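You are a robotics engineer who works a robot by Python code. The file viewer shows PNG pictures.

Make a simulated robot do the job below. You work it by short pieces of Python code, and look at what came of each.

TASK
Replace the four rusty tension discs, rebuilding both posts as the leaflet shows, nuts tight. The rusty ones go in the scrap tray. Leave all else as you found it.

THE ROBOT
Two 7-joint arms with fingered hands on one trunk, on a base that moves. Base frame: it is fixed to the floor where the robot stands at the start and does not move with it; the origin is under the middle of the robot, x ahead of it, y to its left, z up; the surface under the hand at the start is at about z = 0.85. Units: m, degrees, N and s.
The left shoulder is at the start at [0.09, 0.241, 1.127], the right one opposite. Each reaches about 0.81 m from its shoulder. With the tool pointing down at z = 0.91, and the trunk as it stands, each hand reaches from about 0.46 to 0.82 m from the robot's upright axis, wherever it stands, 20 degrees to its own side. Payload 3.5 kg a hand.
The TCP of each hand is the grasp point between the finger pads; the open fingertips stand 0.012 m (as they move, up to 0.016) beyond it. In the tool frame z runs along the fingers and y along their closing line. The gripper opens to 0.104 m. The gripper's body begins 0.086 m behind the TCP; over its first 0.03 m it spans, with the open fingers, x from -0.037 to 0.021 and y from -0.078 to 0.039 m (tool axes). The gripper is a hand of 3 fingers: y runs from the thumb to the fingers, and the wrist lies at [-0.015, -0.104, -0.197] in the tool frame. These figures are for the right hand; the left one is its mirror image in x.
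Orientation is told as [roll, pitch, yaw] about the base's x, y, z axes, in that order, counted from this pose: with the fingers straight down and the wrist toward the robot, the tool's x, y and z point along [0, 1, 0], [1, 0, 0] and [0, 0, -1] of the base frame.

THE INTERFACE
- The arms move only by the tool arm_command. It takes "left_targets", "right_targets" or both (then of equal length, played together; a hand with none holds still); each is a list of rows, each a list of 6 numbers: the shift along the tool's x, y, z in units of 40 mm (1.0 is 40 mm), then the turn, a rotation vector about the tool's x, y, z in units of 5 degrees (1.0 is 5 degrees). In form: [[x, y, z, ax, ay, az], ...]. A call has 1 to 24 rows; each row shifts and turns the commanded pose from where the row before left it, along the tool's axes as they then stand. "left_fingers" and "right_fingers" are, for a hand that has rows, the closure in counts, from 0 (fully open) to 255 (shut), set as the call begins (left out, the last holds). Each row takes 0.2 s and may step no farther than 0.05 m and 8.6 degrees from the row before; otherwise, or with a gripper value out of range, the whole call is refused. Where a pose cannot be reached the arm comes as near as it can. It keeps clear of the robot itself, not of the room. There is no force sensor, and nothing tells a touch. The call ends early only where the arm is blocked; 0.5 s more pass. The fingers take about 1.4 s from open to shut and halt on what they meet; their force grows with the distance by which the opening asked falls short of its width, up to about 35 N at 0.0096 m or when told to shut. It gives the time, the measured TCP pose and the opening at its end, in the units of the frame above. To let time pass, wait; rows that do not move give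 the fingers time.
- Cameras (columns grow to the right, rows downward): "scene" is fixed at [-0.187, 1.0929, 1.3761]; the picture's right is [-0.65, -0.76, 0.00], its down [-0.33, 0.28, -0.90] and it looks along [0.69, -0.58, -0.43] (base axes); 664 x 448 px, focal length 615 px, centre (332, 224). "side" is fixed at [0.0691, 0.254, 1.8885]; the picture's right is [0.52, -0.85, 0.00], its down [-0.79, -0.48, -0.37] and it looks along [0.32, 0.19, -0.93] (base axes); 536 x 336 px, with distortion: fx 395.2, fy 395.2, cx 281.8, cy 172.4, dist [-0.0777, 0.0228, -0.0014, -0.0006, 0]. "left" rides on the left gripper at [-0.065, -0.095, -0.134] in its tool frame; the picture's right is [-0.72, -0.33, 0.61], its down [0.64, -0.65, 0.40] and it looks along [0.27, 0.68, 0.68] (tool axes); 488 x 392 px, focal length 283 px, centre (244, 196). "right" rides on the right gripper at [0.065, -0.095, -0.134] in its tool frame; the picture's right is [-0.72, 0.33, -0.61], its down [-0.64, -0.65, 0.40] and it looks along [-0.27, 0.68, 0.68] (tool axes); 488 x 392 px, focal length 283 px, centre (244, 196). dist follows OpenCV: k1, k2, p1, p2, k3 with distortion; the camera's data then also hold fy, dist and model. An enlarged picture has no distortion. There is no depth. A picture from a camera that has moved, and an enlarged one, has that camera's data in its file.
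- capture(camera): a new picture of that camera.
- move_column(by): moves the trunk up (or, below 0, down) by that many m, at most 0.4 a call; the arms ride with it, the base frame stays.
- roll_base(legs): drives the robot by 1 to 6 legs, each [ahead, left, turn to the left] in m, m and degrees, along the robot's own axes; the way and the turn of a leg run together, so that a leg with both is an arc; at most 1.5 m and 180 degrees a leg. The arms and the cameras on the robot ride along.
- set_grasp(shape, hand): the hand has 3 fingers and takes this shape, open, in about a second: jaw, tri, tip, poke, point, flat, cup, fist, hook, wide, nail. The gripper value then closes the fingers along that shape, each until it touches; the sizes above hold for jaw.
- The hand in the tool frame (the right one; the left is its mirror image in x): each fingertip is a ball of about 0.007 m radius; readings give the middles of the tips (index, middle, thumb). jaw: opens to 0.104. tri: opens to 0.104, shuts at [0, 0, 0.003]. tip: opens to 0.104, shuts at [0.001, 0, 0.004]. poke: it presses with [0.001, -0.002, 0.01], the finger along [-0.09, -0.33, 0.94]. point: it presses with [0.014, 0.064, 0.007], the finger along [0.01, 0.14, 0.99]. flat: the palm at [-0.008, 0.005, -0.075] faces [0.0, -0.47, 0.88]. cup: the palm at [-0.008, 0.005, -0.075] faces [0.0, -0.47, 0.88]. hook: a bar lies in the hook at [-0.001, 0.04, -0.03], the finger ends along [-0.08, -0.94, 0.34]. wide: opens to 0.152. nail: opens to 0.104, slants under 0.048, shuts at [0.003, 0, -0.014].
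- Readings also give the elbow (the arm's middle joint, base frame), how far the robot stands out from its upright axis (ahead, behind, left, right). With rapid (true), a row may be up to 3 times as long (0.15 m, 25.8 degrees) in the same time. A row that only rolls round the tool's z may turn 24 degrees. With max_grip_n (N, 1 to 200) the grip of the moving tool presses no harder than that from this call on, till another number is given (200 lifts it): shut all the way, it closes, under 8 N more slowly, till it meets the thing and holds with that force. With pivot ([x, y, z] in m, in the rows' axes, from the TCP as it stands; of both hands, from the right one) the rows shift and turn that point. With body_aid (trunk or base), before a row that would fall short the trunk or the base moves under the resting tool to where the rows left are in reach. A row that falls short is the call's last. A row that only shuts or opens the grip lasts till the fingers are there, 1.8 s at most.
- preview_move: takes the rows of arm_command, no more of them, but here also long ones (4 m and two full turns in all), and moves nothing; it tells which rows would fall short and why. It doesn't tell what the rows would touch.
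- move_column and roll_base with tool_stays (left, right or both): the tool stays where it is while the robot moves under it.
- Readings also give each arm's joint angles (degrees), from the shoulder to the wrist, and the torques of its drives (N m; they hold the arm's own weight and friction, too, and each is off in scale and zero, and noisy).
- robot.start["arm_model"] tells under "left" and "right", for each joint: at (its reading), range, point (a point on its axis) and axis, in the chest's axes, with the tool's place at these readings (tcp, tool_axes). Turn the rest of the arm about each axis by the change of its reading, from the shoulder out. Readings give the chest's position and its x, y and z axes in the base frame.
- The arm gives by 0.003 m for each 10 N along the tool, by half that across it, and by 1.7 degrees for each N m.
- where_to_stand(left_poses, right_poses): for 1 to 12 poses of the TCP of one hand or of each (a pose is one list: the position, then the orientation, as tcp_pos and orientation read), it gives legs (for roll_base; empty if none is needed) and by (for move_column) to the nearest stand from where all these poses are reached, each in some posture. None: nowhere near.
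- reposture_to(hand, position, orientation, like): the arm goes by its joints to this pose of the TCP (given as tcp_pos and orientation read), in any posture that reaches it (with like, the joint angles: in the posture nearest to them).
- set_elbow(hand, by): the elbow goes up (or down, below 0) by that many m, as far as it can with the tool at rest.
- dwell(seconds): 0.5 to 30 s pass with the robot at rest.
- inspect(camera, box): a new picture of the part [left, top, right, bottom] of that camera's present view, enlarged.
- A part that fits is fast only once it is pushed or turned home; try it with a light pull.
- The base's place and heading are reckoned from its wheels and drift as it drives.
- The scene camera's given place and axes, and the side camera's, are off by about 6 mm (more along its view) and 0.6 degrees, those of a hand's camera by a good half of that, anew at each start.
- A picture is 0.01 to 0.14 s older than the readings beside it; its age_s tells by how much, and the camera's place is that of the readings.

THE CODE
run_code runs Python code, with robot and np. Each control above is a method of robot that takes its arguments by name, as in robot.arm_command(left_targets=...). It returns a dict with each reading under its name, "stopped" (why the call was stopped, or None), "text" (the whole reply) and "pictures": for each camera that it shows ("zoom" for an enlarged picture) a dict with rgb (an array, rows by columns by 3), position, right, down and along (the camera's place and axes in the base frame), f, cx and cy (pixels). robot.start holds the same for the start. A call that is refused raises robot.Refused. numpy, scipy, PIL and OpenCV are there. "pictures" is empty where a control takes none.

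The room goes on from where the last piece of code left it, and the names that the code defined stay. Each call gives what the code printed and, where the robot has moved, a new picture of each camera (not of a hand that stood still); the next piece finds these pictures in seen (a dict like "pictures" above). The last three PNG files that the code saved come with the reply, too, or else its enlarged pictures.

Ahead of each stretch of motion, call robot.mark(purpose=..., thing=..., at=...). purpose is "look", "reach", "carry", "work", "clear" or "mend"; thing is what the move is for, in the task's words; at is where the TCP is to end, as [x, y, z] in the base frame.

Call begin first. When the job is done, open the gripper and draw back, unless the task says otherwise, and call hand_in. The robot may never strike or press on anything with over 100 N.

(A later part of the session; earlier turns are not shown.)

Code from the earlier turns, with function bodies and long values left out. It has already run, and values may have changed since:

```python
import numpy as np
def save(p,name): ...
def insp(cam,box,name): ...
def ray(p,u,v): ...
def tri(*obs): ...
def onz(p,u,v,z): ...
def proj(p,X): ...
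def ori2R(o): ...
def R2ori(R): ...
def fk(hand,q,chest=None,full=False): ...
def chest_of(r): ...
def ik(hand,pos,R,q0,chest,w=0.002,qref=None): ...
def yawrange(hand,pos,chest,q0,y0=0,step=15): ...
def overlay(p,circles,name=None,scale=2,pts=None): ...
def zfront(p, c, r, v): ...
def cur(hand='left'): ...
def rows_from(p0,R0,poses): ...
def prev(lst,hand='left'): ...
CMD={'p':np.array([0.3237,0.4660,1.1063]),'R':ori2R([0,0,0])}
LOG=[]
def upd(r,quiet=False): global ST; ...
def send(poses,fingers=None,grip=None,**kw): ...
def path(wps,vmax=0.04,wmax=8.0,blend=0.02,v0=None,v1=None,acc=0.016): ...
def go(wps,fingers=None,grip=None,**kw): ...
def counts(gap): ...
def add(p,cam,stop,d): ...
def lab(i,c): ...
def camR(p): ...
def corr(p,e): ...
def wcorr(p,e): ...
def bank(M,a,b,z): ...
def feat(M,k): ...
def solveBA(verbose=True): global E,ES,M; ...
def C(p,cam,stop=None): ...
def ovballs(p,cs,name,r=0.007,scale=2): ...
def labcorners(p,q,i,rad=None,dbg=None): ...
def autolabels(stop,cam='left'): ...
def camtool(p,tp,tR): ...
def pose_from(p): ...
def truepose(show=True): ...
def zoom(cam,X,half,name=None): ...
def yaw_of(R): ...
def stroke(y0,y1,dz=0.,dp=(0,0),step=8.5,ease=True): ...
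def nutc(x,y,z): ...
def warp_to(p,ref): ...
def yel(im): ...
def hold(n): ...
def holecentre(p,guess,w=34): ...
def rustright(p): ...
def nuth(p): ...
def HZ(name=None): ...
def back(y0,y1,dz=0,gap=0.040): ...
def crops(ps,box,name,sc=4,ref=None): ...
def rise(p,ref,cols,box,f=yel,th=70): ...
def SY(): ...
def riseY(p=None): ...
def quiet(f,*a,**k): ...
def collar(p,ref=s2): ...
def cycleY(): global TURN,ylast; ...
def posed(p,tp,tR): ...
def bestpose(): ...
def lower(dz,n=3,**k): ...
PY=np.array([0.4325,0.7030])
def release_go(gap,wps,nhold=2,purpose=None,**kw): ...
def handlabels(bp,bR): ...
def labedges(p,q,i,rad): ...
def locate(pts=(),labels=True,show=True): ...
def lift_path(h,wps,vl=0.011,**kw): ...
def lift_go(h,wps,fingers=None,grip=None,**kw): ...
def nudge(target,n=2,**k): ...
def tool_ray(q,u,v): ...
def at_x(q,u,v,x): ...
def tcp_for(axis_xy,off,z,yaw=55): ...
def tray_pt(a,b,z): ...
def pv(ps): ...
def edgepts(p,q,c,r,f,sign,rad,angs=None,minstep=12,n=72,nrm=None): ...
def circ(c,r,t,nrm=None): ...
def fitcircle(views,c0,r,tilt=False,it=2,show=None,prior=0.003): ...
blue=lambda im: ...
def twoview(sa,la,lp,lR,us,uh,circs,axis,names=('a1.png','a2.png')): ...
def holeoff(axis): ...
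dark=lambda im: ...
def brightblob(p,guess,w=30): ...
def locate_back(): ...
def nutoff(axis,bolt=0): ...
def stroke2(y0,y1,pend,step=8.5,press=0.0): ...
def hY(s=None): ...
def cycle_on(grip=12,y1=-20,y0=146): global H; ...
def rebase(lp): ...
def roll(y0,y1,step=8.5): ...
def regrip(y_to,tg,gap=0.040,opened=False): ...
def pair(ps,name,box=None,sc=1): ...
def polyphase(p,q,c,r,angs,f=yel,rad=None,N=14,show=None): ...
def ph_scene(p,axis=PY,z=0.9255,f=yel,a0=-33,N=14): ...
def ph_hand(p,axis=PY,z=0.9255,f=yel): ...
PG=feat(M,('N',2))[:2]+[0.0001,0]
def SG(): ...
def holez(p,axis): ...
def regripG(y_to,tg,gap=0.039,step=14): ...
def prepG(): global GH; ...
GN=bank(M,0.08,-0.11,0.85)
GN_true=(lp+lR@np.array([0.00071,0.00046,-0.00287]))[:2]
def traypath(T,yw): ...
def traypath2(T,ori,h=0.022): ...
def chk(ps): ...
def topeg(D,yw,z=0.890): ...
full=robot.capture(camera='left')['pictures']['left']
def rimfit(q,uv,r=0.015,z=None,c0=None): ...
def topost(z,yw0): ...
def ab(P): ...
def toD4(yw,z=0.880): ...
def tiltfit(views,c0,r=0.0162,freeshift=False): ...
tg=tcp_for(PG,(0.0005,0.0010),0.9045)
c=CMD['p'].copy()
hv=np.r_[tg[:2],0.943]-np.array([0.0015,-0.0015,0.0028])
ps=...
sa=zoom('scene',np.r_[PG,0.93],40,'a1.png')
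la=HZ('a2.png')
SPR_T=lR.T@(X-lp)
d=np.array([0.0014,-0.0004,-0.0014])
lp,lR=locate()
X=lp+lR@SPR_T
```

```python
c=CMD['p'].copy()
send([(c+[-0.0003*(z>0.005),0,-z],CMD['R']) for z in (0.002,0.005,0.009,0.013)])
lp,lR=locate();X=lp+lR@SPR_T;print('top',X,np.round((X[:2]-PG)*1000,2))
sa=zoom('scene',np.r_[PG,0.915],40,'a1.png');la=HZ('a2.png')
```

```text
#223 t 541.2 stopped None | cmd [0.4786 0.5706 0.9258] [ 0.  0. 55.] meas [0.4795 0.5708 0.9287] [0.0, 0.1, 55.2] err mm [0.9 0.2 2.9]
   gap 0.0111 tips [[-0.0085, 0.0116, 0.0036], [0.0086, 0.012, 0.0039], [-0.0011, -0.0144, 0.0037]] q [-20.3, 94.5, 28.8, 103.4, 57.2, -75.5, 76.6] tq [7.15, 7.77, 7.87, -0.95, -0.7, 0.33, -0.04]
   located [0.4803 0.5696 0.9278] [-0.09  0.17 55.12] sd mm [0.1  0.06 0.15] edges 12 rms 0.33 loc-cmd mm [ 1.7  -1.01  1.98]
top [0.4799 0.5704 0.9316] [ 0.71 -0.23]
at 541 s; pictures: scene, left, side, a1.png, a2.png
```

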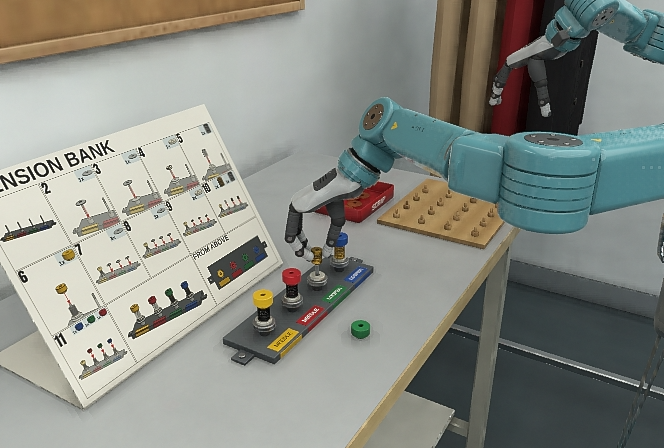

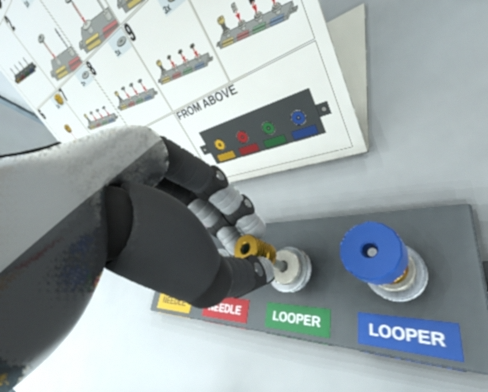

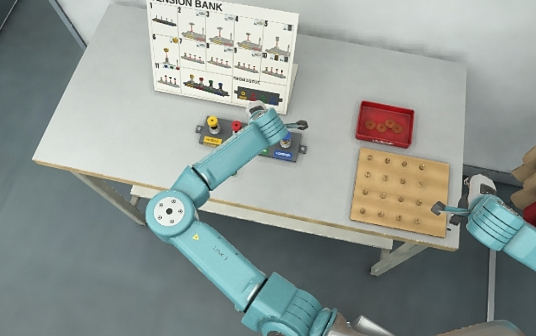

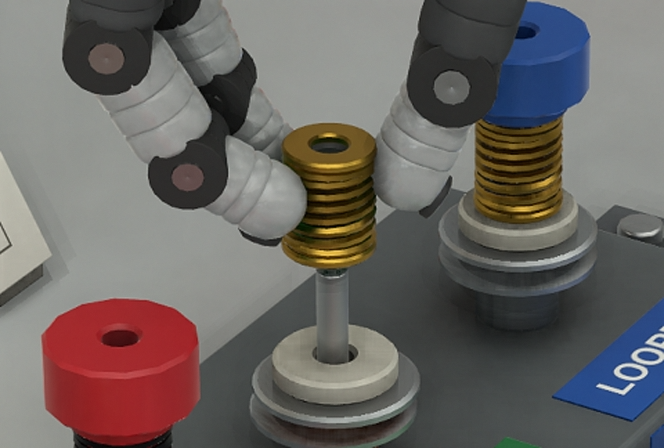

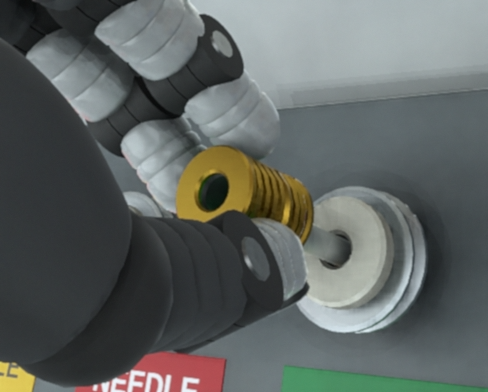

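```python
c=CMD['p'].copy();H=0.0228
send([(c+[-0.0008,0.0005,-z],CMD['R']) for z in (0.003,0.010,0.017,0.021,H)])
lp,lR=locate();X=lp+lR@SPR_T;print('top',X,np.round((X[:2]-PG)*1000,2))
if X[2]<0.9103:
    robot.mark(purpose='clear',thing='spring of the green post',at=[float(x) for x in CMD['p']])
    send(hold(2),fingers=counts(0.039))
    lp,lR=locate();print('axis in tool mm',np.round(lR.T@(np.r_[PG,0.9085]-lp)*1000,2))
sa=SG();save(sa,'a1.png');la=HZ();overlay(posed(la,lp,lR),[(*PG,0.9085,0.0085)],'a2.png');
for i in range(96,153):print(i,LOG[i]['t'],np.round(LOG[i]['cp'],4),round(yaw_of(LOG[i]['cR']),1),LOG[i]['gap'],np.round(LOG[i]['loc'][0],4) if 'loc' in LOG[i] else None)
```

```text
#224 t 542.4 stopped None | cmd [0.4778 0.5711 0.903 ] [ 0.  0. 55.] meas [0.4786 0.5708 0.906 ] [-0.1, 0.1, 55.2] err mm [ 0.8 -0.3  3. ]
   gap 0.011 tips [[-0.0085, 0.0116, 0.0036], [0.0086, 0.012, 0.0039], [-0.0011, -0.0144, 0.0037]] q [-22.6, 94.7, 26.8, 103.3, 55.5, -72.0, 79.3] tq [7.01, 7.97, 7.19, -0.74, -0.53, 0.16, -0.04]
   located [0.4799 0.5701 0.9053] [-0.1   0.15 55.17] sd mm [0.07 0.05 0.13] edges 14 rms 0.48 loc-cmd mm [ 2.08 -1.    2.28]
top [0.4794 0.5709 0.9091] [0.28 0.27]
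#225 t 544.2 stopped None | cmd [0.4778 0.5711 0.903 ] [ 0.  0. 55.] meas [0.4786 0.5707 0.9057] [-0.1, 0.1, 55.2] err mm [ 0.8 -0.4  2.7]
   gap 0.0361 tips [[-0.0087, 0.0263, 0.0041], [0.0076, 0.0259, 0.0042], [-0.0002, -0.0273, 0.0027]] q [-22.6, 94.7, 26.8, 103.3, 55.5, -72.0, 79.3] tq [7.33, 7.62, 7.31, -0.74, -0.56, 0.16, -0.05]
   located [0.4798 0.57   0.905 ] [-0.1   0.15 55.13] sd mm [0.07 0.05 0.17] edges 9 rms 0.34 loc-cmd mm [ 2.02 -1.07  1.97]
axis in tool mm [ 0.87  0.09 -3.53]
96 226.4 [0.3327 0.6522 0.8632] 55.0 0.0384 [0.3347 0.6525 0.8656]
97 228.2 [0.3326 0.6516 0.8632] 55.0 0.0198 [0.3355 0.6519 0.8654]
98 231.9 [0.4324 0.7031 0.9382] 144.0 0.0205 [0.434  0.7039 0.9397]
99 232.4 [0.432  0.7019 0.936 ] 144.0 0.0205 [0.434  0.7026 0.9379]
100 234.0 [0.4316 0.7016 0.9265] 144.0 0.0205 [0.433  0.7022 0.9281]
101 238.8 [0.4306 0.7041 0.9244] -20.0 0.0199 None
102 243.2 [0.4315 0.7031 0.9256] 146.0 0.0392 None
103 244.5 [0.4315 0.7031 0.9256] 146.0 0.0197 None
104 249.4 [0.4311 0.7038 0.9248] -20.0 0.0199 None
105 253.8 [0.4315 0.7031 0.9251] 146.0 0.0406 None
106 255.1 [0.4315 0.7031 0.9251] 146.0 0.0235 None
107 260.0 [0.4311 0.7038 0.9243] -20.0 0.021 None
108 264.5 [0.4315 0.7031 0.9246] 146.0 0.0383 None
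109 266.1 [0.4315 0.7031 0.9246] 146.0 0.0192 None
110 271.2 [0.4311 0.7038 0.9238] -20.0 0.0199 None
111 275.6 [0.4315 0.7031 0.9241] 146.0 0.0399 None
112 276.9 [0.4315 0.7031 0.9241] 146.0 0.024 None
113 281.8 [0.4311 0.7038 0.9233] -20.0 0.0212 None
114 286.2 [0.4315 0.7031 0.9235] 146.0 0.0402 None
115 287.9 [0.4315 0.7031 0.9235] 146.0 0.0238 None
116 292.7 [0.4311 0.7038 0.9227] -20.0 0.0204 None
117 297.0 [0.4315 0.7031 0.923 ] 146.0 0.0407 None
118 298.8 [0.4315 0.7031 0.923 ] 146.0 0.0245 None
119 303.7 [0.4311 0.7038 0.9222] -20.0 0.0241 [0.4315 0.6989 0.93  ]
120 305.9 [0.4314 0.7038 0.9228] -20.0 0.0414 [0.4358 0.7046 0.9244]
121 309.0 [0.4314 0.7038 0.9229] 146.0 0.0414 [0.4334 0.7021 0.9241]
122 310.7 [0.4314 0.7038 0.9229] 146.0 0.0198 None
123 315.5 [0.4314 0.7038 0.9229] -20.0 0.0194 None
124 319.8 [0.4314 0.7038 0.9225] 146.0 0.0402 None
125 321.2 [0.4314 0.7038 0.9225] 146.0 0.0227 None
126 326.1 [0.4314 0.7038 0.9225] -20.0 0.0195 None
127 330.1 [0.4314 0.7038 0.922 ] 115.0 0.0403 None
128 331.8 [0.4314 0.7038 0.922 ] 115.0 0.019 None
129 334.0 [0.4314 0.7038 0.922 ] 62.0 0.0177 None
130 334.7 [0.4314 0.7038 0.922 ] 52.0 0.0177 None
131 335.7 [0.4314 0.7038 0.922 ] 32.0 0.0174 [0.4321 0.7035 0.9233]
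132 336.7 [0.4314 0.7038 0.922 ] 12.0 0.0175 [0.4323 0.704  0.9233]
133 337.6 [0.4314 0.7038 0.922 ] -8.0 0.018 [0.4326 0.703  0.9233]
134 338.5 [0.4314 0.7038 0.922 ] -22.0 0.0172 [0.4317 0.7034 0.9233]
135 339.9 [0.4314 0.7038 0.922 ] -22.0 0.0426 [0.4324 0.7007 0.9238]
136 342.8 [0.478  0.5714 0.922 ] -75.0 0.0407 [0.4787 0.5707 0.9234]
137 344.2 [0.478  0.5714 0.922 ] -75.0 0.0219 None
138 349.5 [0.478  0.5714 0.922 ] 170.0 0.0185 None
139 355.4 [0.478  0.5714 0.9227] -75.0 0.0401 [0.479  0.5704 0.9253]
140 357.1 [0.478  0.5714 0.9227] -75.0 0.0219 None
141 362.2 [0.478  0.5714 0.9227] 170.0 0.0203 None
142 368.4 [0.478  0.5714 0.9234] -75.0 0.0396 [0.4788 0.5699 0.9254]
143 369.7 [0.478  0.5714 0.9234] -75.0 0.0244 None
144 375.1 [0.478  0.5714 0.9234] 170.0 0.0234 None
145 381.1 [0.478  0.5714 0.924 ] -75.0 0.0395 [0.4787 0.5706 0.9258]
146 382.4 [0.478  0.5714 0.924 ] -75.0 0.0218 None
147 387.7 [0.478  0.5714 0.924 ] 170.0 0.0201 None
148 393.9 [0.478  0.5714 0.9247] -75.0 0.0375 [0.478  0.5708 0.9259]
149 395.3 [0.478  0.5714 0.9247] -75.0 0.0214 None
150 400.5 [0.478  0.5714 0.9247] 170.0 0.0212 None
151 406.4 [0.478  0.5714 0.9254] -75.0 0.0394 [0.4784 0.5696 0.9268]
152 407.8 [0.478  0.5714 0.9254] -75.0 0.0231 None
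at 544 s; pictures: scene, left, side, a1.png, a2.png
```

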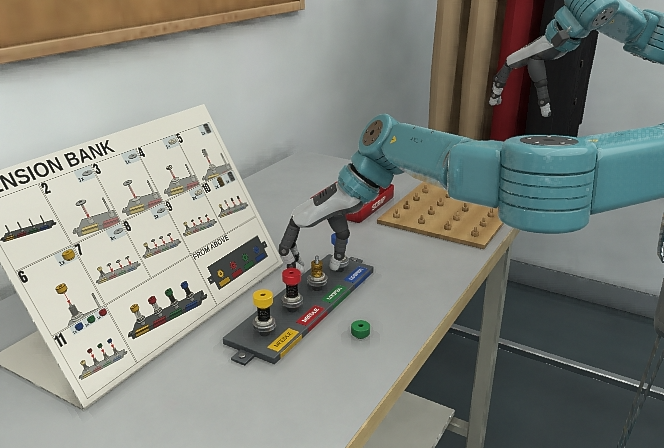

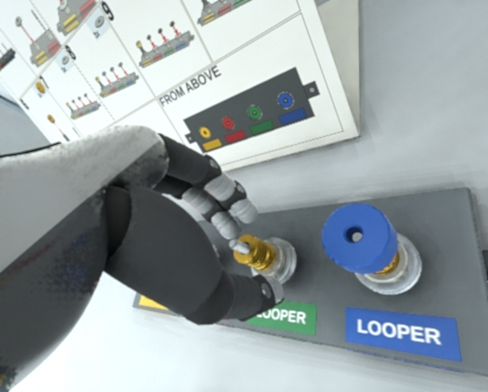

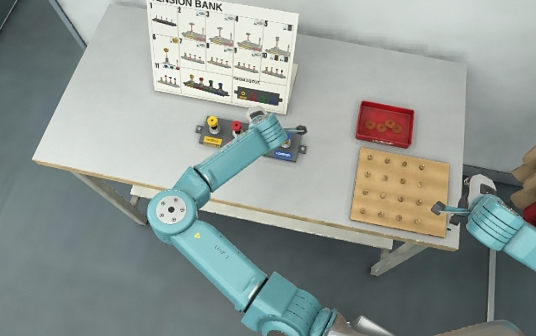

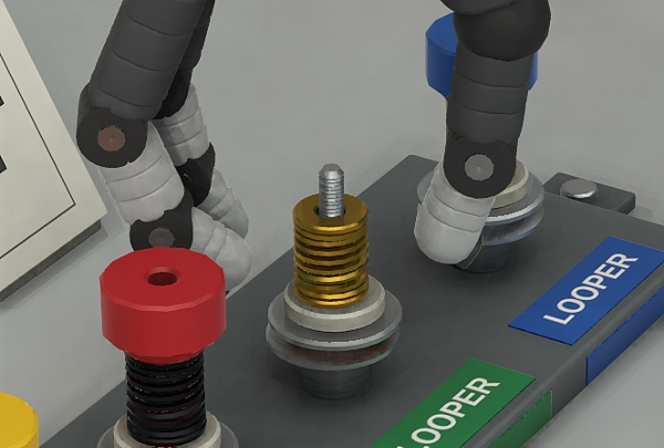

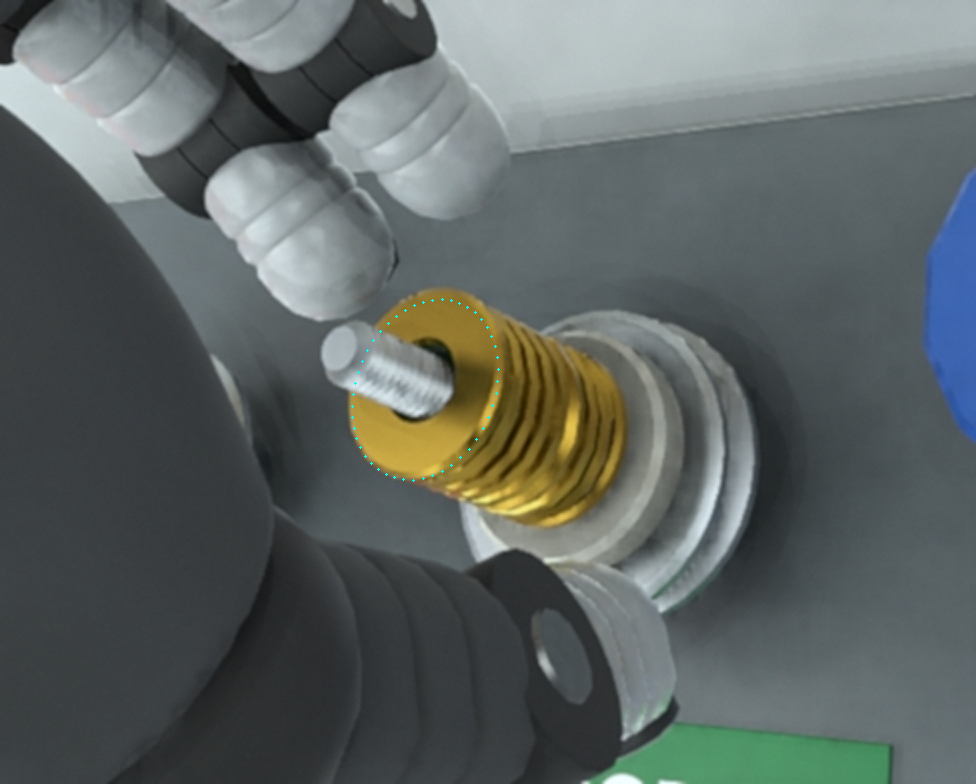

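```python
nt=tcp_for(GN_true,(0.0003,0.0003),0.8652)
robot.mark(purpose='reach',thing='green nut',at=[float(x) for x in nt])
c=CMD['p'].copy();B=np.array([0.0015,-0.0017,0.002]);hv=nt-B
ps=lift_path(0.03,[(np.r_[c[:2]+(hv[:2]-c[:2])*0.06,0.952],55,0.012),(np.r_[c[:2]+(hv[:2]-c[:2])*0.6,0.952],55,0.03),(np.r_[hv[:2],0.915],55,0.025),(hv,55)],vl=0.013,vmax=0.03,v1=0.002)
print(len(ps),chk(ps));send(ps,fingers=counts(0.041))
lp,lR=locate();print('nut in tool mm',np.round(lR.T@(np.r_[GN_true,0.8671]-lp)*1000,2))
sa=zoom('scene',np.r_[GN[:2],0.865],40,'a1.png');la=HZ();overlay(posed(la,lp,lR),[(*GN_true,0.8671,0.0127)],'a2.png');
```

```text
13 ok
#226 t 547.1 stopped None | cmd [0.3529 0.5921 0.8632] [ 0.  0. 55.] meas [0.3546 0.5901 0.8677] [0.0, 0.1, 55.2] err mm [ 1.7 -2.   4.5]
   gap 0.0394 tips [[-0.0091, 0.0263, 0.004], [0.0086, 0.0282, 0.0042], [0.0001, -0.0282, 0.0027]] q [-23.8, 54.3, 47.9, 120.4, 37.3, -87.6, 52.7] tq [2.58, 6.77, 6.54, 2.98, -0.5, 0.47, 0.0]
   located [0.3549 0.5904 0.8664] [-0.    0.13 55.15] sd mm [0.09 0.1  0.15] edges 10 rms 0.49 loc-cmd mm [ 2.03 -1.77  3.18]
nut in tool mm [ 0.77  0.05 -0.72]
at 547 s; pictures: scene, left, side, a1.png, a2.png
```

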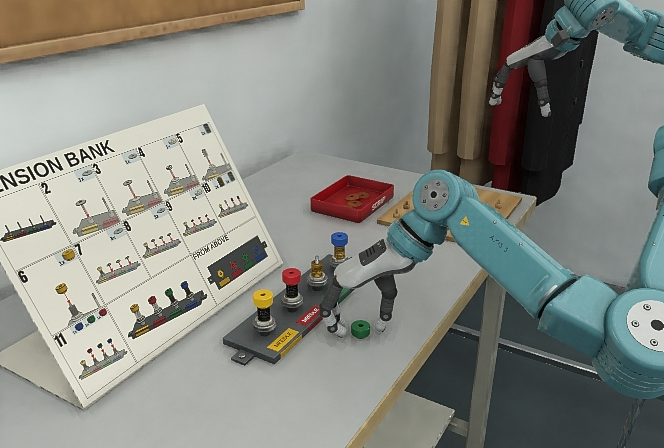

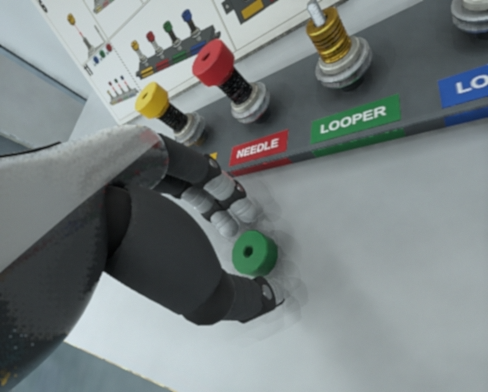

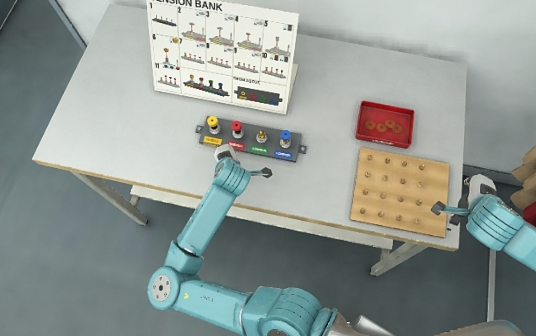

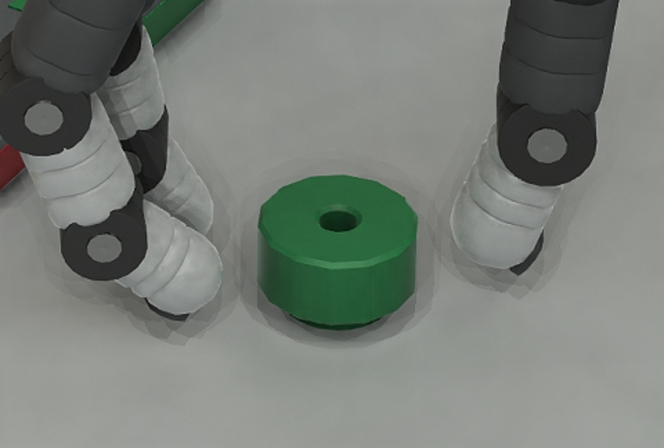

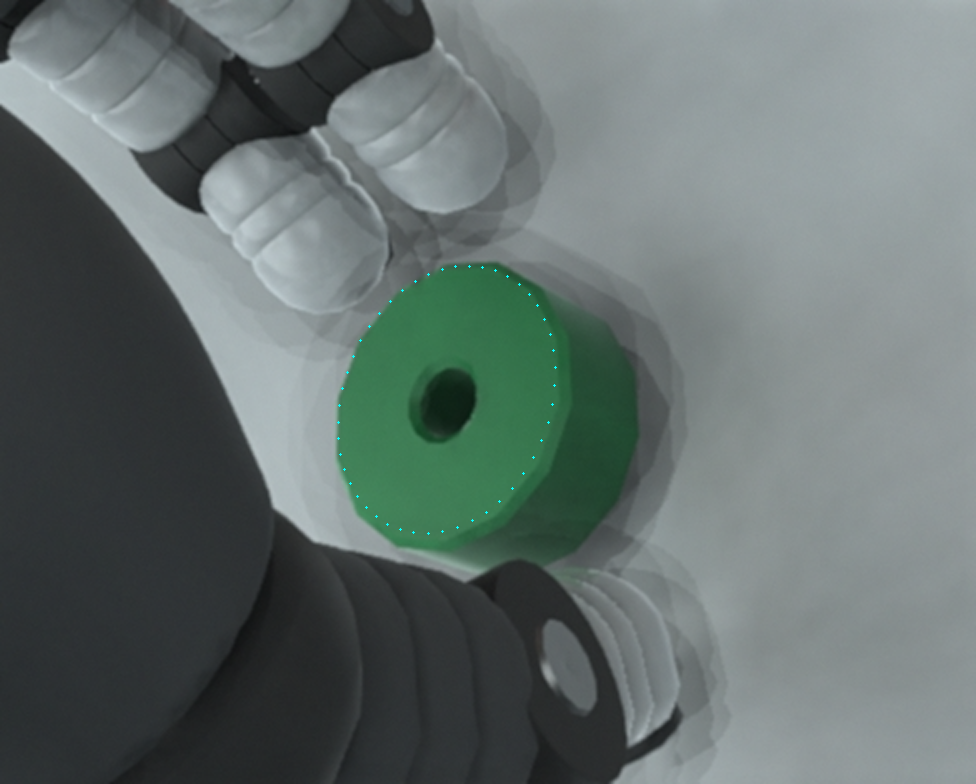

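```python
d=np.array([-0.0003,0.0002,-0.0011])
send([(CMD['p']+d,CMD['R'])]*3,fingers=255,grip=12)
lp,lR=locate()
sa=zoom('scene',np.r_[GN[:2],0.865],40);la=HZ()
save(sa,'a1.png');save(la,'a2.png')
def nutpath(yw):
    c=CMD['p'].copy();hv=np.r_[PG,0.9405]-np.array([0.0012,-0.0009,0.0022])
    return hv,path([(c+[0.0,0.0,0.04],55+(yw-55)*0.12,0.02),(np.r_[c[:2]+(hv[:2]-c[:2])*0.35,0.953],55+(yw-55)*0.5,0.03),(np.r_[hv[:2],0.955],yw,0.010),(hv,yw)],vmax=0.024,wmax=8.3,v0=0.003,v1=0.002,acc=0.008)
for yw in (170,160,150):
    hv,ps=nutpath(yw);print(yw,len(ps),pv(ps) if len(ps)<=24 else '')
print([(i,np.round(LOG[i]['q']).tolist()) for i in (136,138,139,141,151,153)])
```

```text
#227 t 548.2 stopped None | cmd [0.3526 0.5923 0.8621] [ 0.  0. 55.] meas [0.3541 0.5906 0.866 ] [-0.1, 0.1, 55.2] err mm [ 1.5 -1.7  3.9]
   gap 0.021 tips [[-0.009, 0.0168, 0.0042], [0.0084, 0.0171, 0.0036], [-0.0001, -0.0202, 0.0035]] q [-23.8, 54.1, 47.8, 120.3, 37.1, -87.4, 52.7] tq [1.91, 7.16, 6.63, 3.1, -0.47, 0.38, -0.04]
   located [0.3548 0.5906 0.8653] [-0.02  0.12 55.19] sd mm [0.08 0.09 0.15] edges 11 rms 0.5 loc-cmd mm [ 2.2  -1.7   3.16]
170 18 every row is in reach
160 17 every row is in reach
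150 16 every row is in reach
[(136, [-62.0, 119.0, 43.0, 31.0, 156.0, -95.0, -112.0]), (138, [-63.0, 138.0, 36.0, 35.0, 116.0, -110.0, 151.0]), (139, [-61.0, 120.0, 39.0, 31.0, 159.0, -95.0, -113.0]), (141, [-64.0, 138.0, 37.0, 34.0, 115.0, -111.0, 150.0]), (151, [81.0, 58.0, -28.0, 31.0, 83.0, -113.0, -101.0]), (153, [-63.0, 142.0, 22.0, 29.0, 130.0, -110.0, 149.0])]
at 548 s; pictures: scene, left, side, a1.png, a2.png
```

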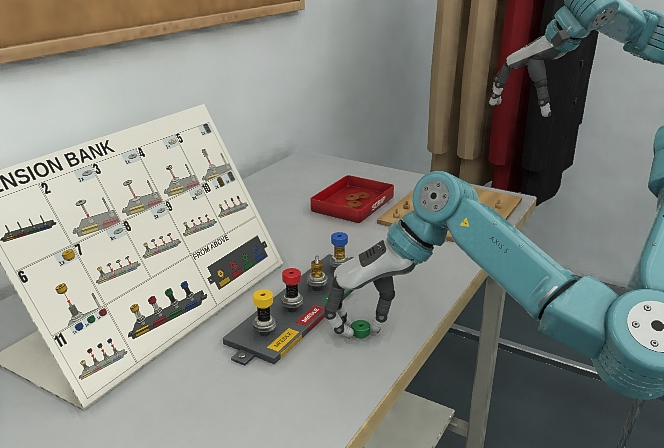

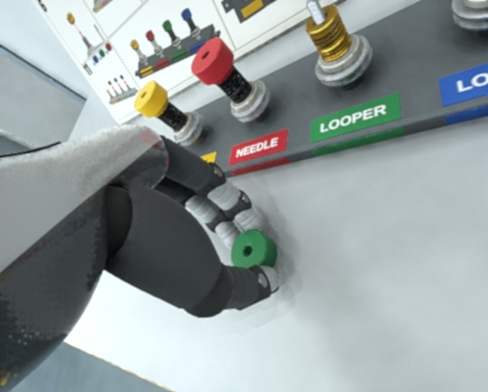

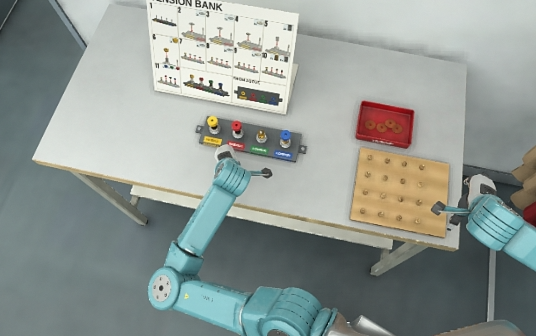

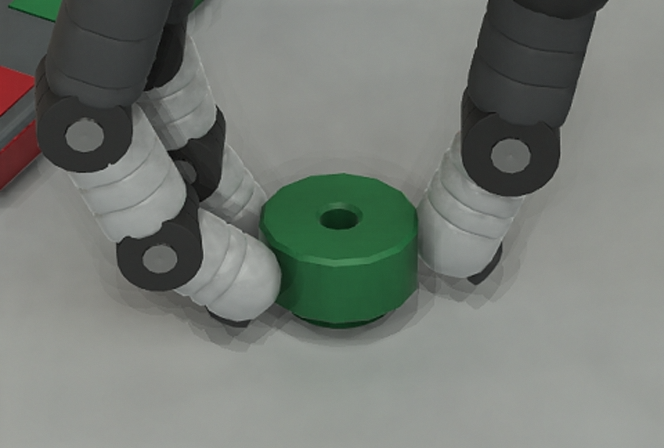

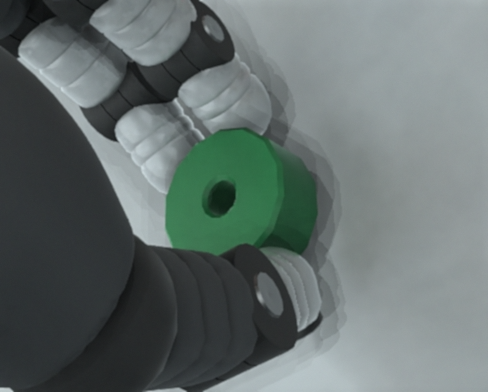

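```python
X=twoview(sa,la,lp,lR,(339.5,215),(219,198.5),[(0,0.0127)],GN_true,names=('b1.png','b2.png'))
NUT_T=lR.T@(X-lp);hp0=holecentre(la,(222,198))
hv,ps=nutpath(170)
robot.mark(purpose='carry',thing='green nut',at=[float(x) for x in np.r_[PG,0.928]])
send(ps)
lp,lR,X,o=nutoff(PG,0)
la=HZ('a2.png');print(hp0,holecentre(la,(222,198)));sa=zoom('scene',np.r_[PG,0.925],40,'a1.png')
full=robot.capture(camera='left')['pictures']['left']
overlay(posed(full,lp,lR),[(*PG,0.9085,0.0085),(*PG,0.8813,0.016),(*PY,0.9255,0.0127)],'a3.png',pts=[feat(M,('B',0)),feat(M,('B',1)),feat(M,('N',1)),feat(M,('N',3))]);
```

```text
centre [0.354  0.5905 0.8672] miss mm 0.26 tool [ 0.58 -0.52 -1.95] off axis mm [-0.29 -0.32]
#228 t 552.3 stopped None | cmd [0.4779 0.5715 0.9383] [  0.   0. 170.] meas [0.4794 0.5707 0.9401] [-0.1, 0.1, 170.1] err mm [ 1.5 -0.8  1.8]
   gap 0.0194 tips [[-0.009, 0.0168, 0.0042], [0.009, 0.017, 0.0037], [0.0004, -0.0182, 0.0037]] q [-60.6, 139.0, 31.4, 34.0, 118.8, -110.5, 149.4] tq [15.07, 1.67, 2.66, -4.62, -0.47, -0.4, -0.06]
Traceback (most recent call last):
  File "code186", line 6, in <module>
    lp,lR,X,o=nutoff(PG,0)
              ~~~~~~^^^^^^
  File "code89", line 3, in nutoff
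    la=HZ();bp,bR=bestpose();ub=brightblob(la,proj(posed(la,bp,bR),feat(M,('B',bolt))))
                                ~~~~~~~~~~^^^^^^^^^^^^^^^^^^^^^^^^^^^^^^^^^^^^^^^^^^^^^
  File "code88", line 4, in brightblob
    th=0.85*np.percentile(g,95)+0.15*np.percentile(g,30);lb,n=ndi.label(g>th);m=ndi.binary_fill_holes(lb==lb[w,w]);c=ndi.center_of_mass(m);return np.array([c[1]+u-w+.5,c[0]+v-w+.5])
            ~~~~~~~~~~~~~^^^^^^
IndexError: index -1 is out of bounds for axis 0 with size 0
at 552 s; pictures: scene, left, side, b1.png, b2.png
```

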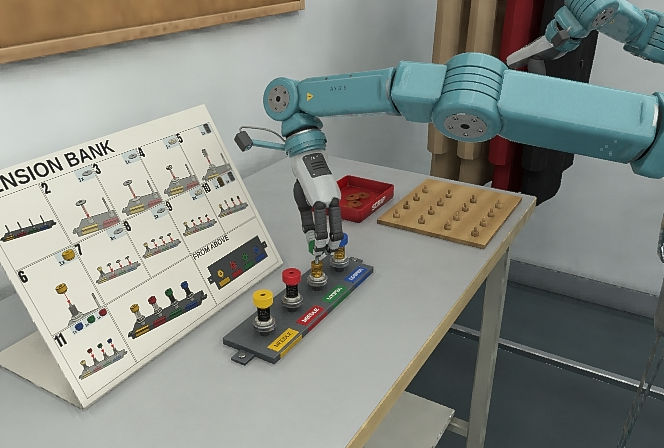

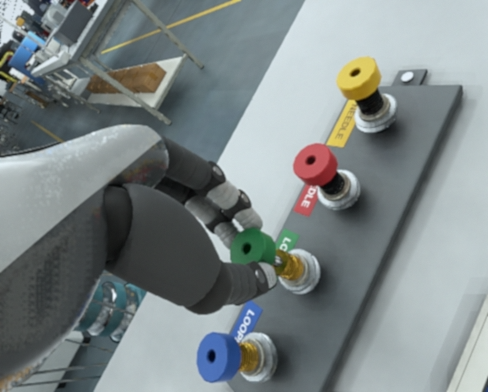

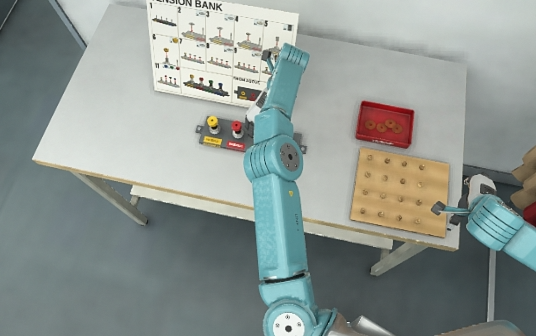

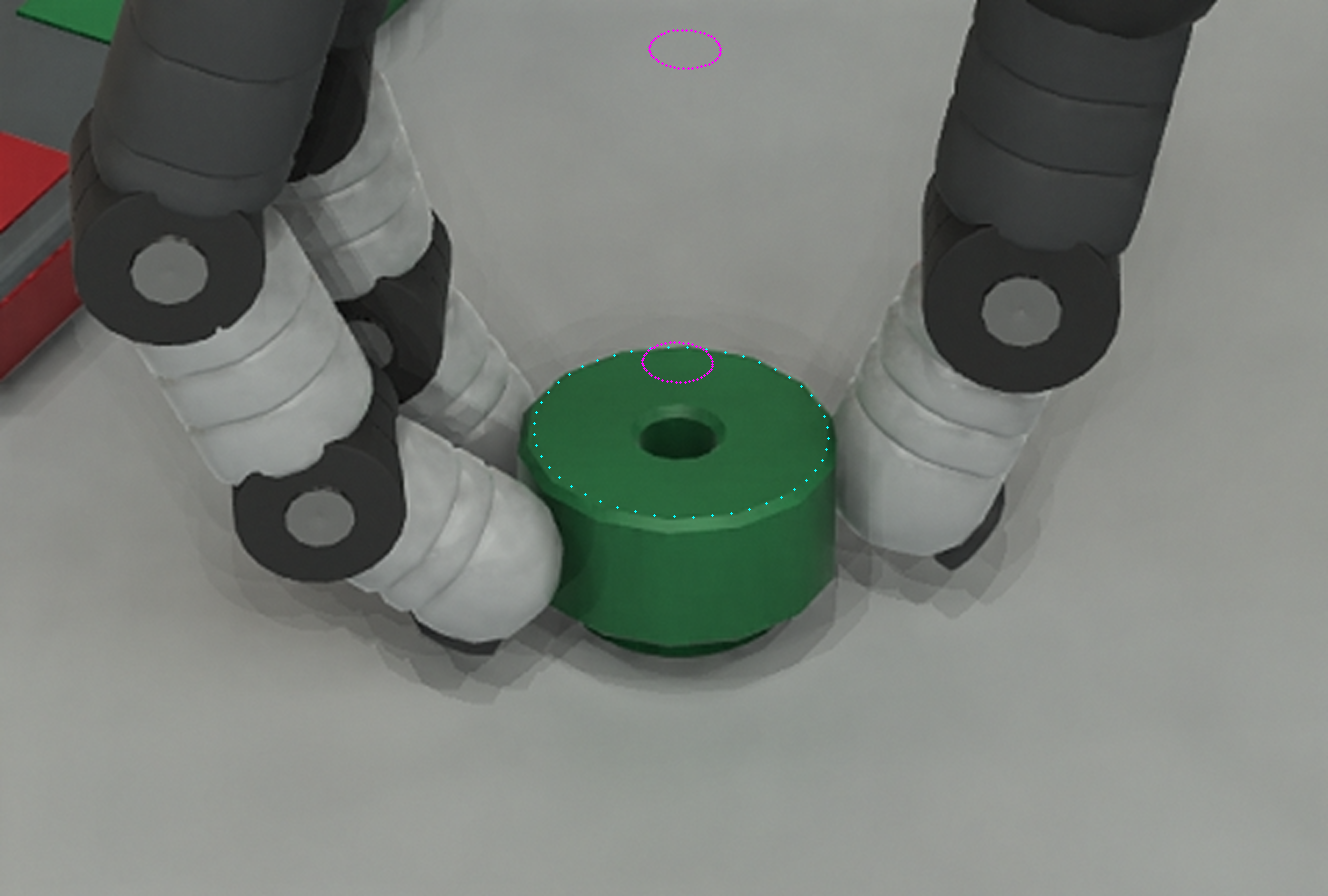

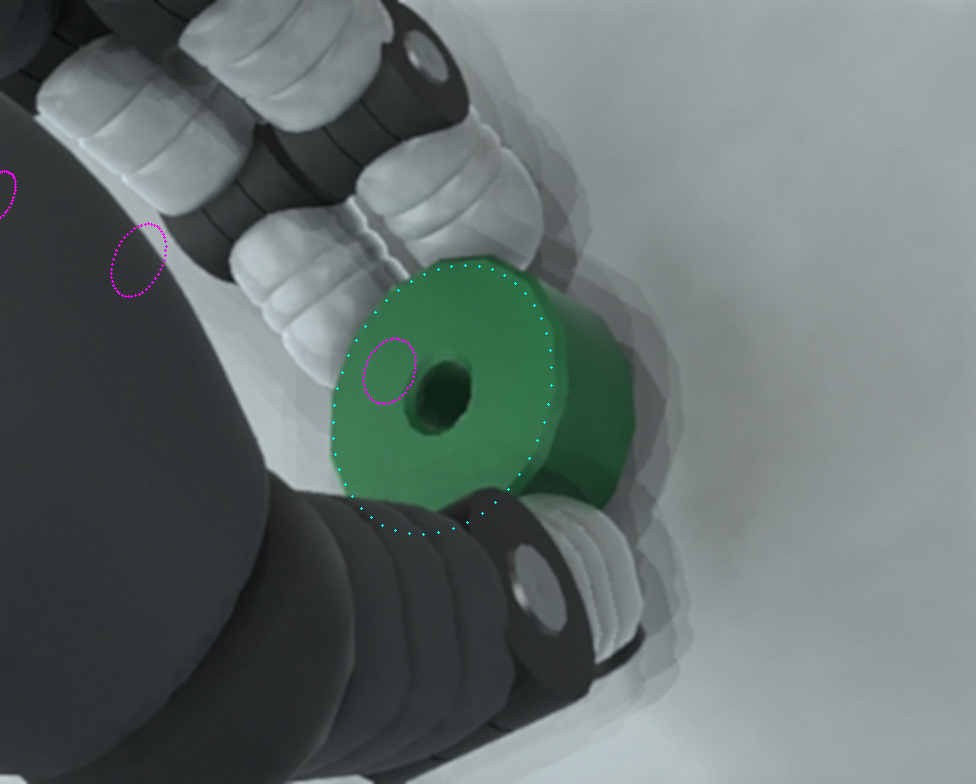

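```python
def zoomat(X,bp,bR,hw=41):
    base=robot.capture(camera='left')['pictures']['left'];u,v=proj(posed(base,bp,bR),X);hh=hw*392/488
    if not(8<u<480 and 8<v<384): return None
    u=np.clip(u,hw,488-hw);v=np.clip(v,hh,392-hh)
    return robot.inspect(camera='left',box=[int(round(u-hw)),int(round(v-hh)),int(round(u+hw)),int(round(v+hh))])['pictures']['zoom']
bp,bR=bestpose();B0=feat(M,('B',0));zb=zoomat(B0,bp,bR);ub=brightblob(zb,proj(posed(zb,bp,bR),B0));print(ub,proj(posed(zb,bp,bR),B0))
lp,lR=locate(pts=[(zb,B0,ub)])
la=HZ();hp=holecentre(la,(222,198));print(hp0,hp)
X=lp+lR@NUT_T;print('nut top',X,np.round((X[:2]-PG)*1000,2))
overlay(posed(la,lp,lR),[(*PG,0.9085,0.0088),(*PG,0.8813,0.016),(*PG,0.8865,0.012),(*X,0.0127,(255,0,255))],'a2.png')
sa=zoom('scene',np.r_[PG,0.925],40);overlay(C(sa,'scene'),[(*X,0.0138),(X[0],X[1],X[2]-0.0135,0.0138),(*PG,0.9205,0.002,(255,0,255))],'a1.png')
full=robot.capture(camera='left')['pictures']['left']
overlay(posed(full,lp,lR),[(*PY,0.9255,0.0127),(*feat(M,('N',1)),0.0127),(*feat(M,('N',3)),0.0127)],'a3.png',pts=[feat(M,('B',0)),feat(M,('N',0)),feat(M,('N',1)),feat(M,('N',3))]);
```

```text
[240.7194 198.0172] [244.2338 195.8913]
   located [0.48   0.5702 0.94  ] [  0.01   0.22 170.14] sd mm [0.19 0.15 0.2 ] edges 8 rms 0.88 loc-cmd mm [ 2.09 -1.27  1.74]
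[220.3248 199.1589] [217.5939 191.5584]
nut top [0.4804 0.5696 0.942 ] [ 1.3  -1.03]
at 552 s; pictures: a2.png, a1.png, a3.png
```

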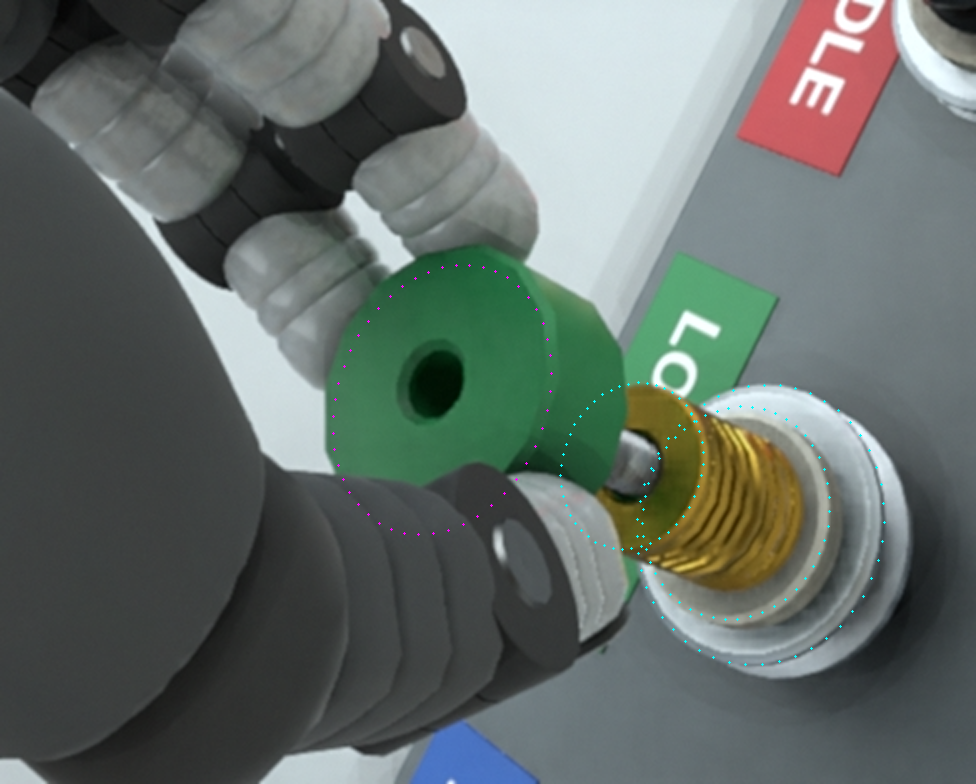

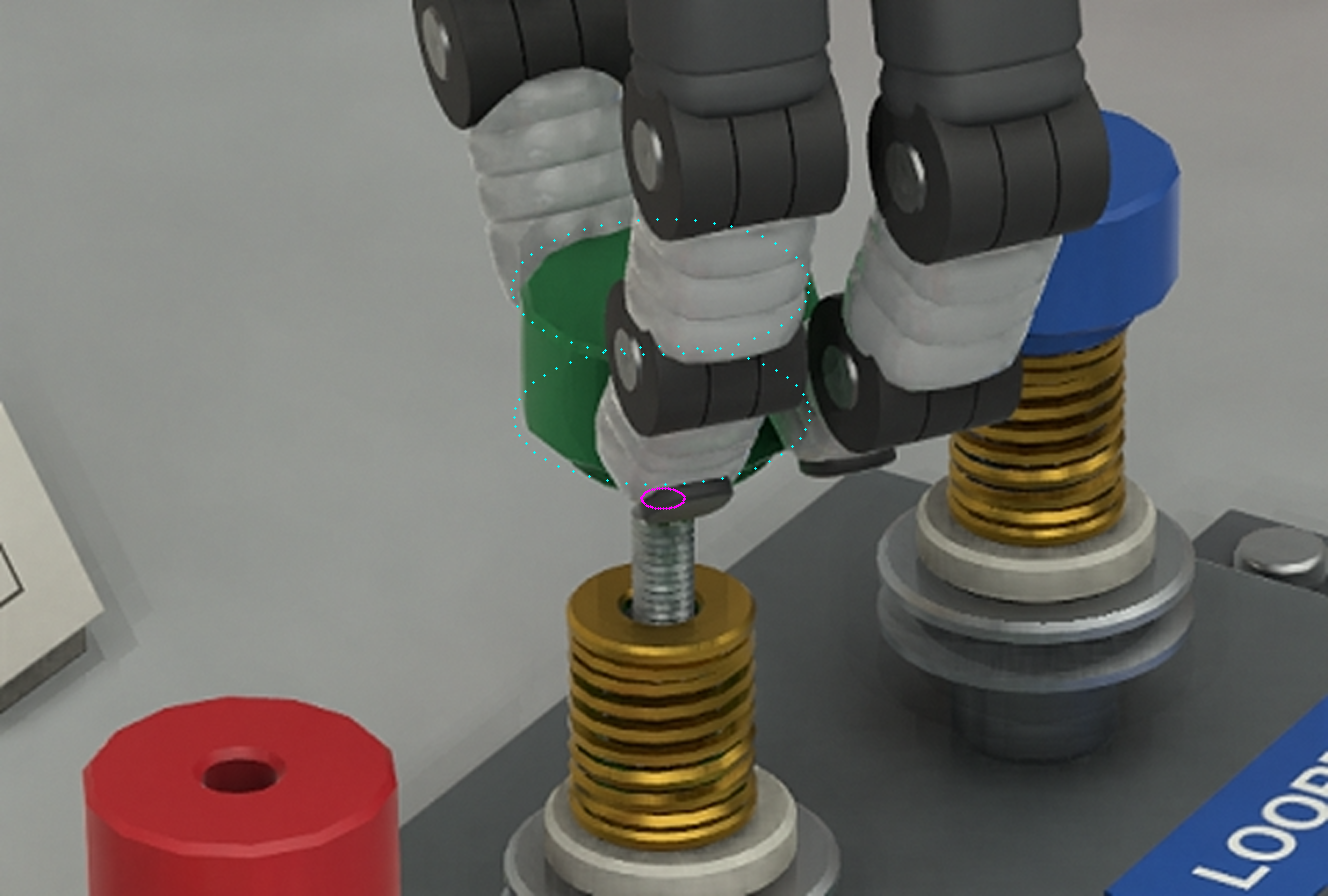

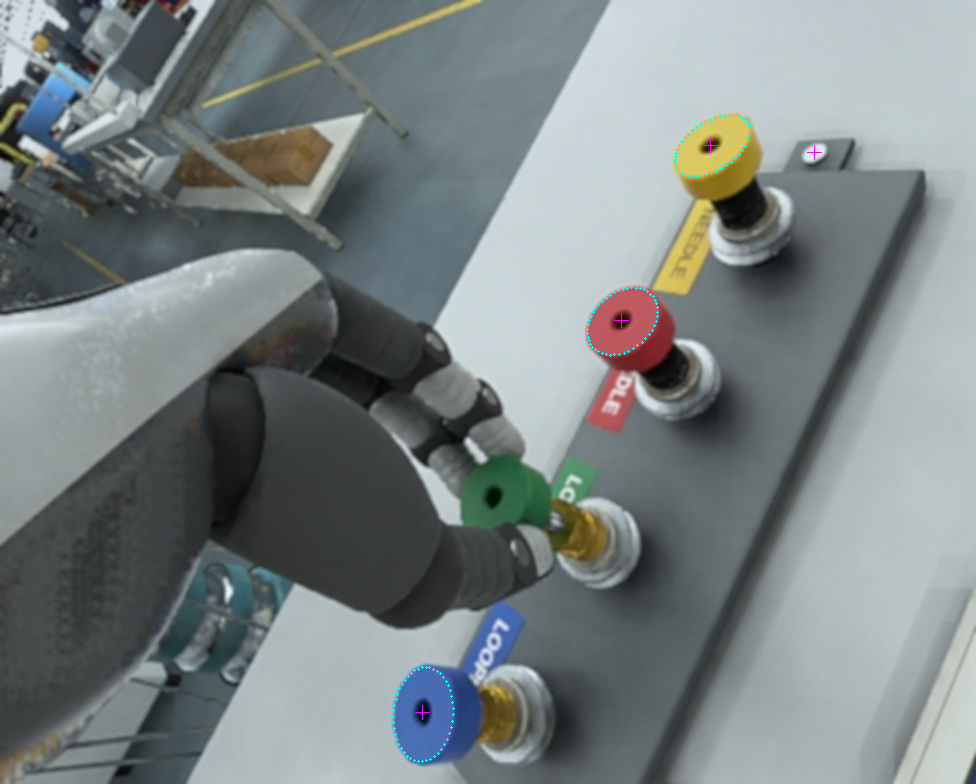

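```python
def nut_tool(la,lp,lR,zt=-0.00195):
    hp=holecentre(la,(220,194))-np.array([1.3,0.65]);X=onz(posed(la,lp,lR),*hp,lp[2]-zt);return lR.T@(X-lp),X
NUT_T,X=nut_tool(la,lp,lR);print(np.round(NUT_T*1000,2),X,np.round((X[:2]-PG)*1000,2))
overlay(C(sa,'scene'),[(*X,0.0138),(X[0],X[1],X[2]-0.0135,0.0138),(*PG,0.9205,0.002,(255,0,255))],'a1.png')
c=CMD['p'].copy();CMD['p']=c+[0,0,-0.0125]
ps=[(CMD['p'],CMD['R'])]+stroke(170,-75,step=12);CMD['p']=c;print(len(ps),pv(ps))
```

```text
[ 0.51  1.05 -1.95] [0.4789 0.5699 0.942 ] [-0.24 -0.69]
24 every row is in reach
at 552 s; pictures: scene, side, a1.png
```

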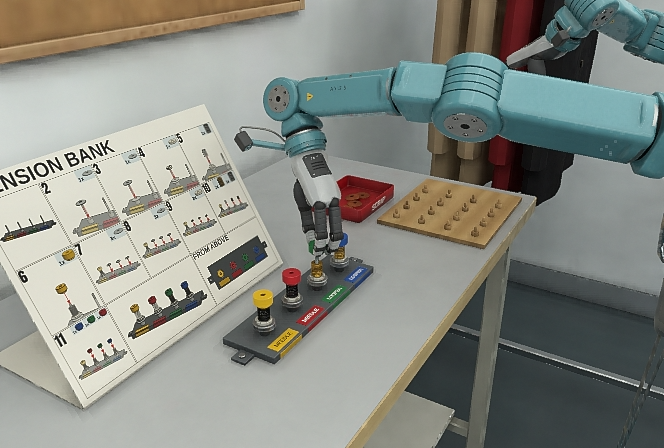

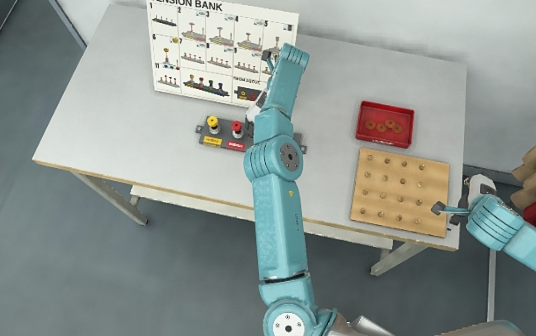

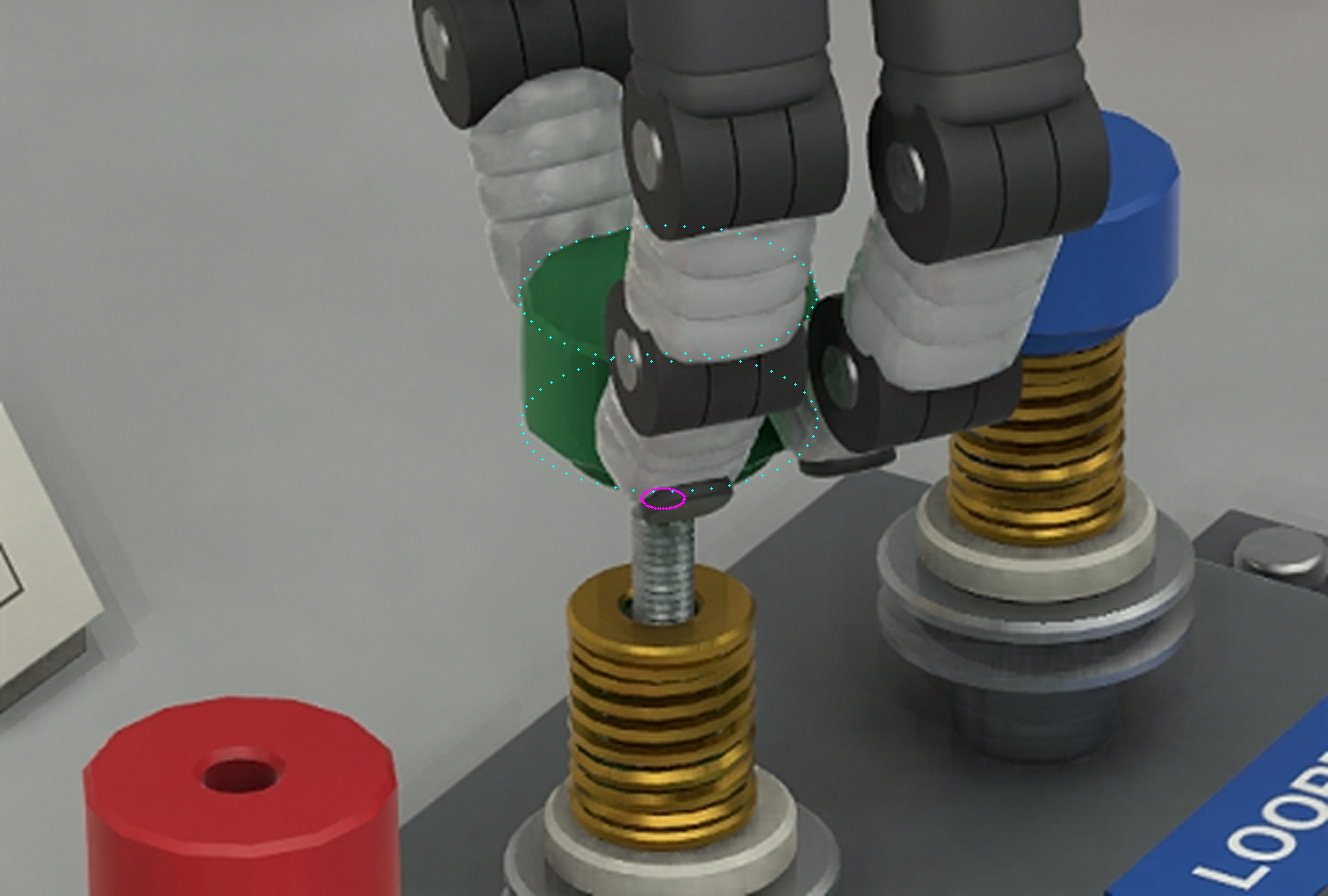

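```python
c=CMD['p'].copy()
send([(c+[0.0001,0.0006,-z],CMD['R']) for z in (0.002,0.004,0.0065,0.0095,0.012)])
def locG():
    bp,bR=bestpose();pts=[]
    for k in (0,1):
        Bk=feat(M,('B',k));q=posed(robot.capture(camera='left')['pictures']['left'],bp,bR)
        if (Bk-q['position'])@q['along']<0.03: continue
        zb=zoomat(Bk,bp,bR)
        if zb is None: continue
        try:
            g=proj(posed(zb,bp,bR),Bk);ub=brightblob(zb,g)
            if np.linalg.norm(ub-g)<12: pts.append((zb,Bk,ub))
        except Exception: pass
    return locate(pts=pts)
lp,lR=locG();la=HZ('a2.png')
NUT_T,X=nut_tool(la,lp,lR);print(np.round(NUT_T*1000,2),X,np.round((X[:2]-PG)*1000,2))
sa=zoom('scene',np.r_[PG,0.915],40);overlay(C(sa,'scene'),[(*X,0.0138),(X[0],X[1],X[2]-0.0135,0.0138),(*PG,0.9205,0.002,(255,0,255))],'a1.png');
```

```text
#229 t 553.6 stopped None | cmd [0.478  0.5721 0.9263] [  0.   0. 170.] meas [0.4793 0.5708 0.93  ] [-0.1, 0.1, 170.1] err mm [ 1.3 -1.3  3.7]
   gap 0.0194 tips [[-0.009, 0.0168, 0.0042], [0.009, 0.017, 0.0037], [0.0008, -0.0177, 0.0032]] q [-62.1, 138.8, 31.6, 33.8, 119.1, -109.3, 149.4] tq [14.26, 0.81, 2.63, -5.02, -0.68, -0.45, -0.09]
   located [0.4799 0.5715 0.9288] [ -0.01   0.25 170.11] sd mm [0.17 0.14 0.19] edges 9 rms 1.17 loc-cmd mm [ 1.87 -0.59  2.47]
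[ 0.62  0.87 -1.95] [0.4789 0.571  0.9307] [-0.2   0.45]
at 554 s; pictures: scene, left, side, a2.png, a1.png
```

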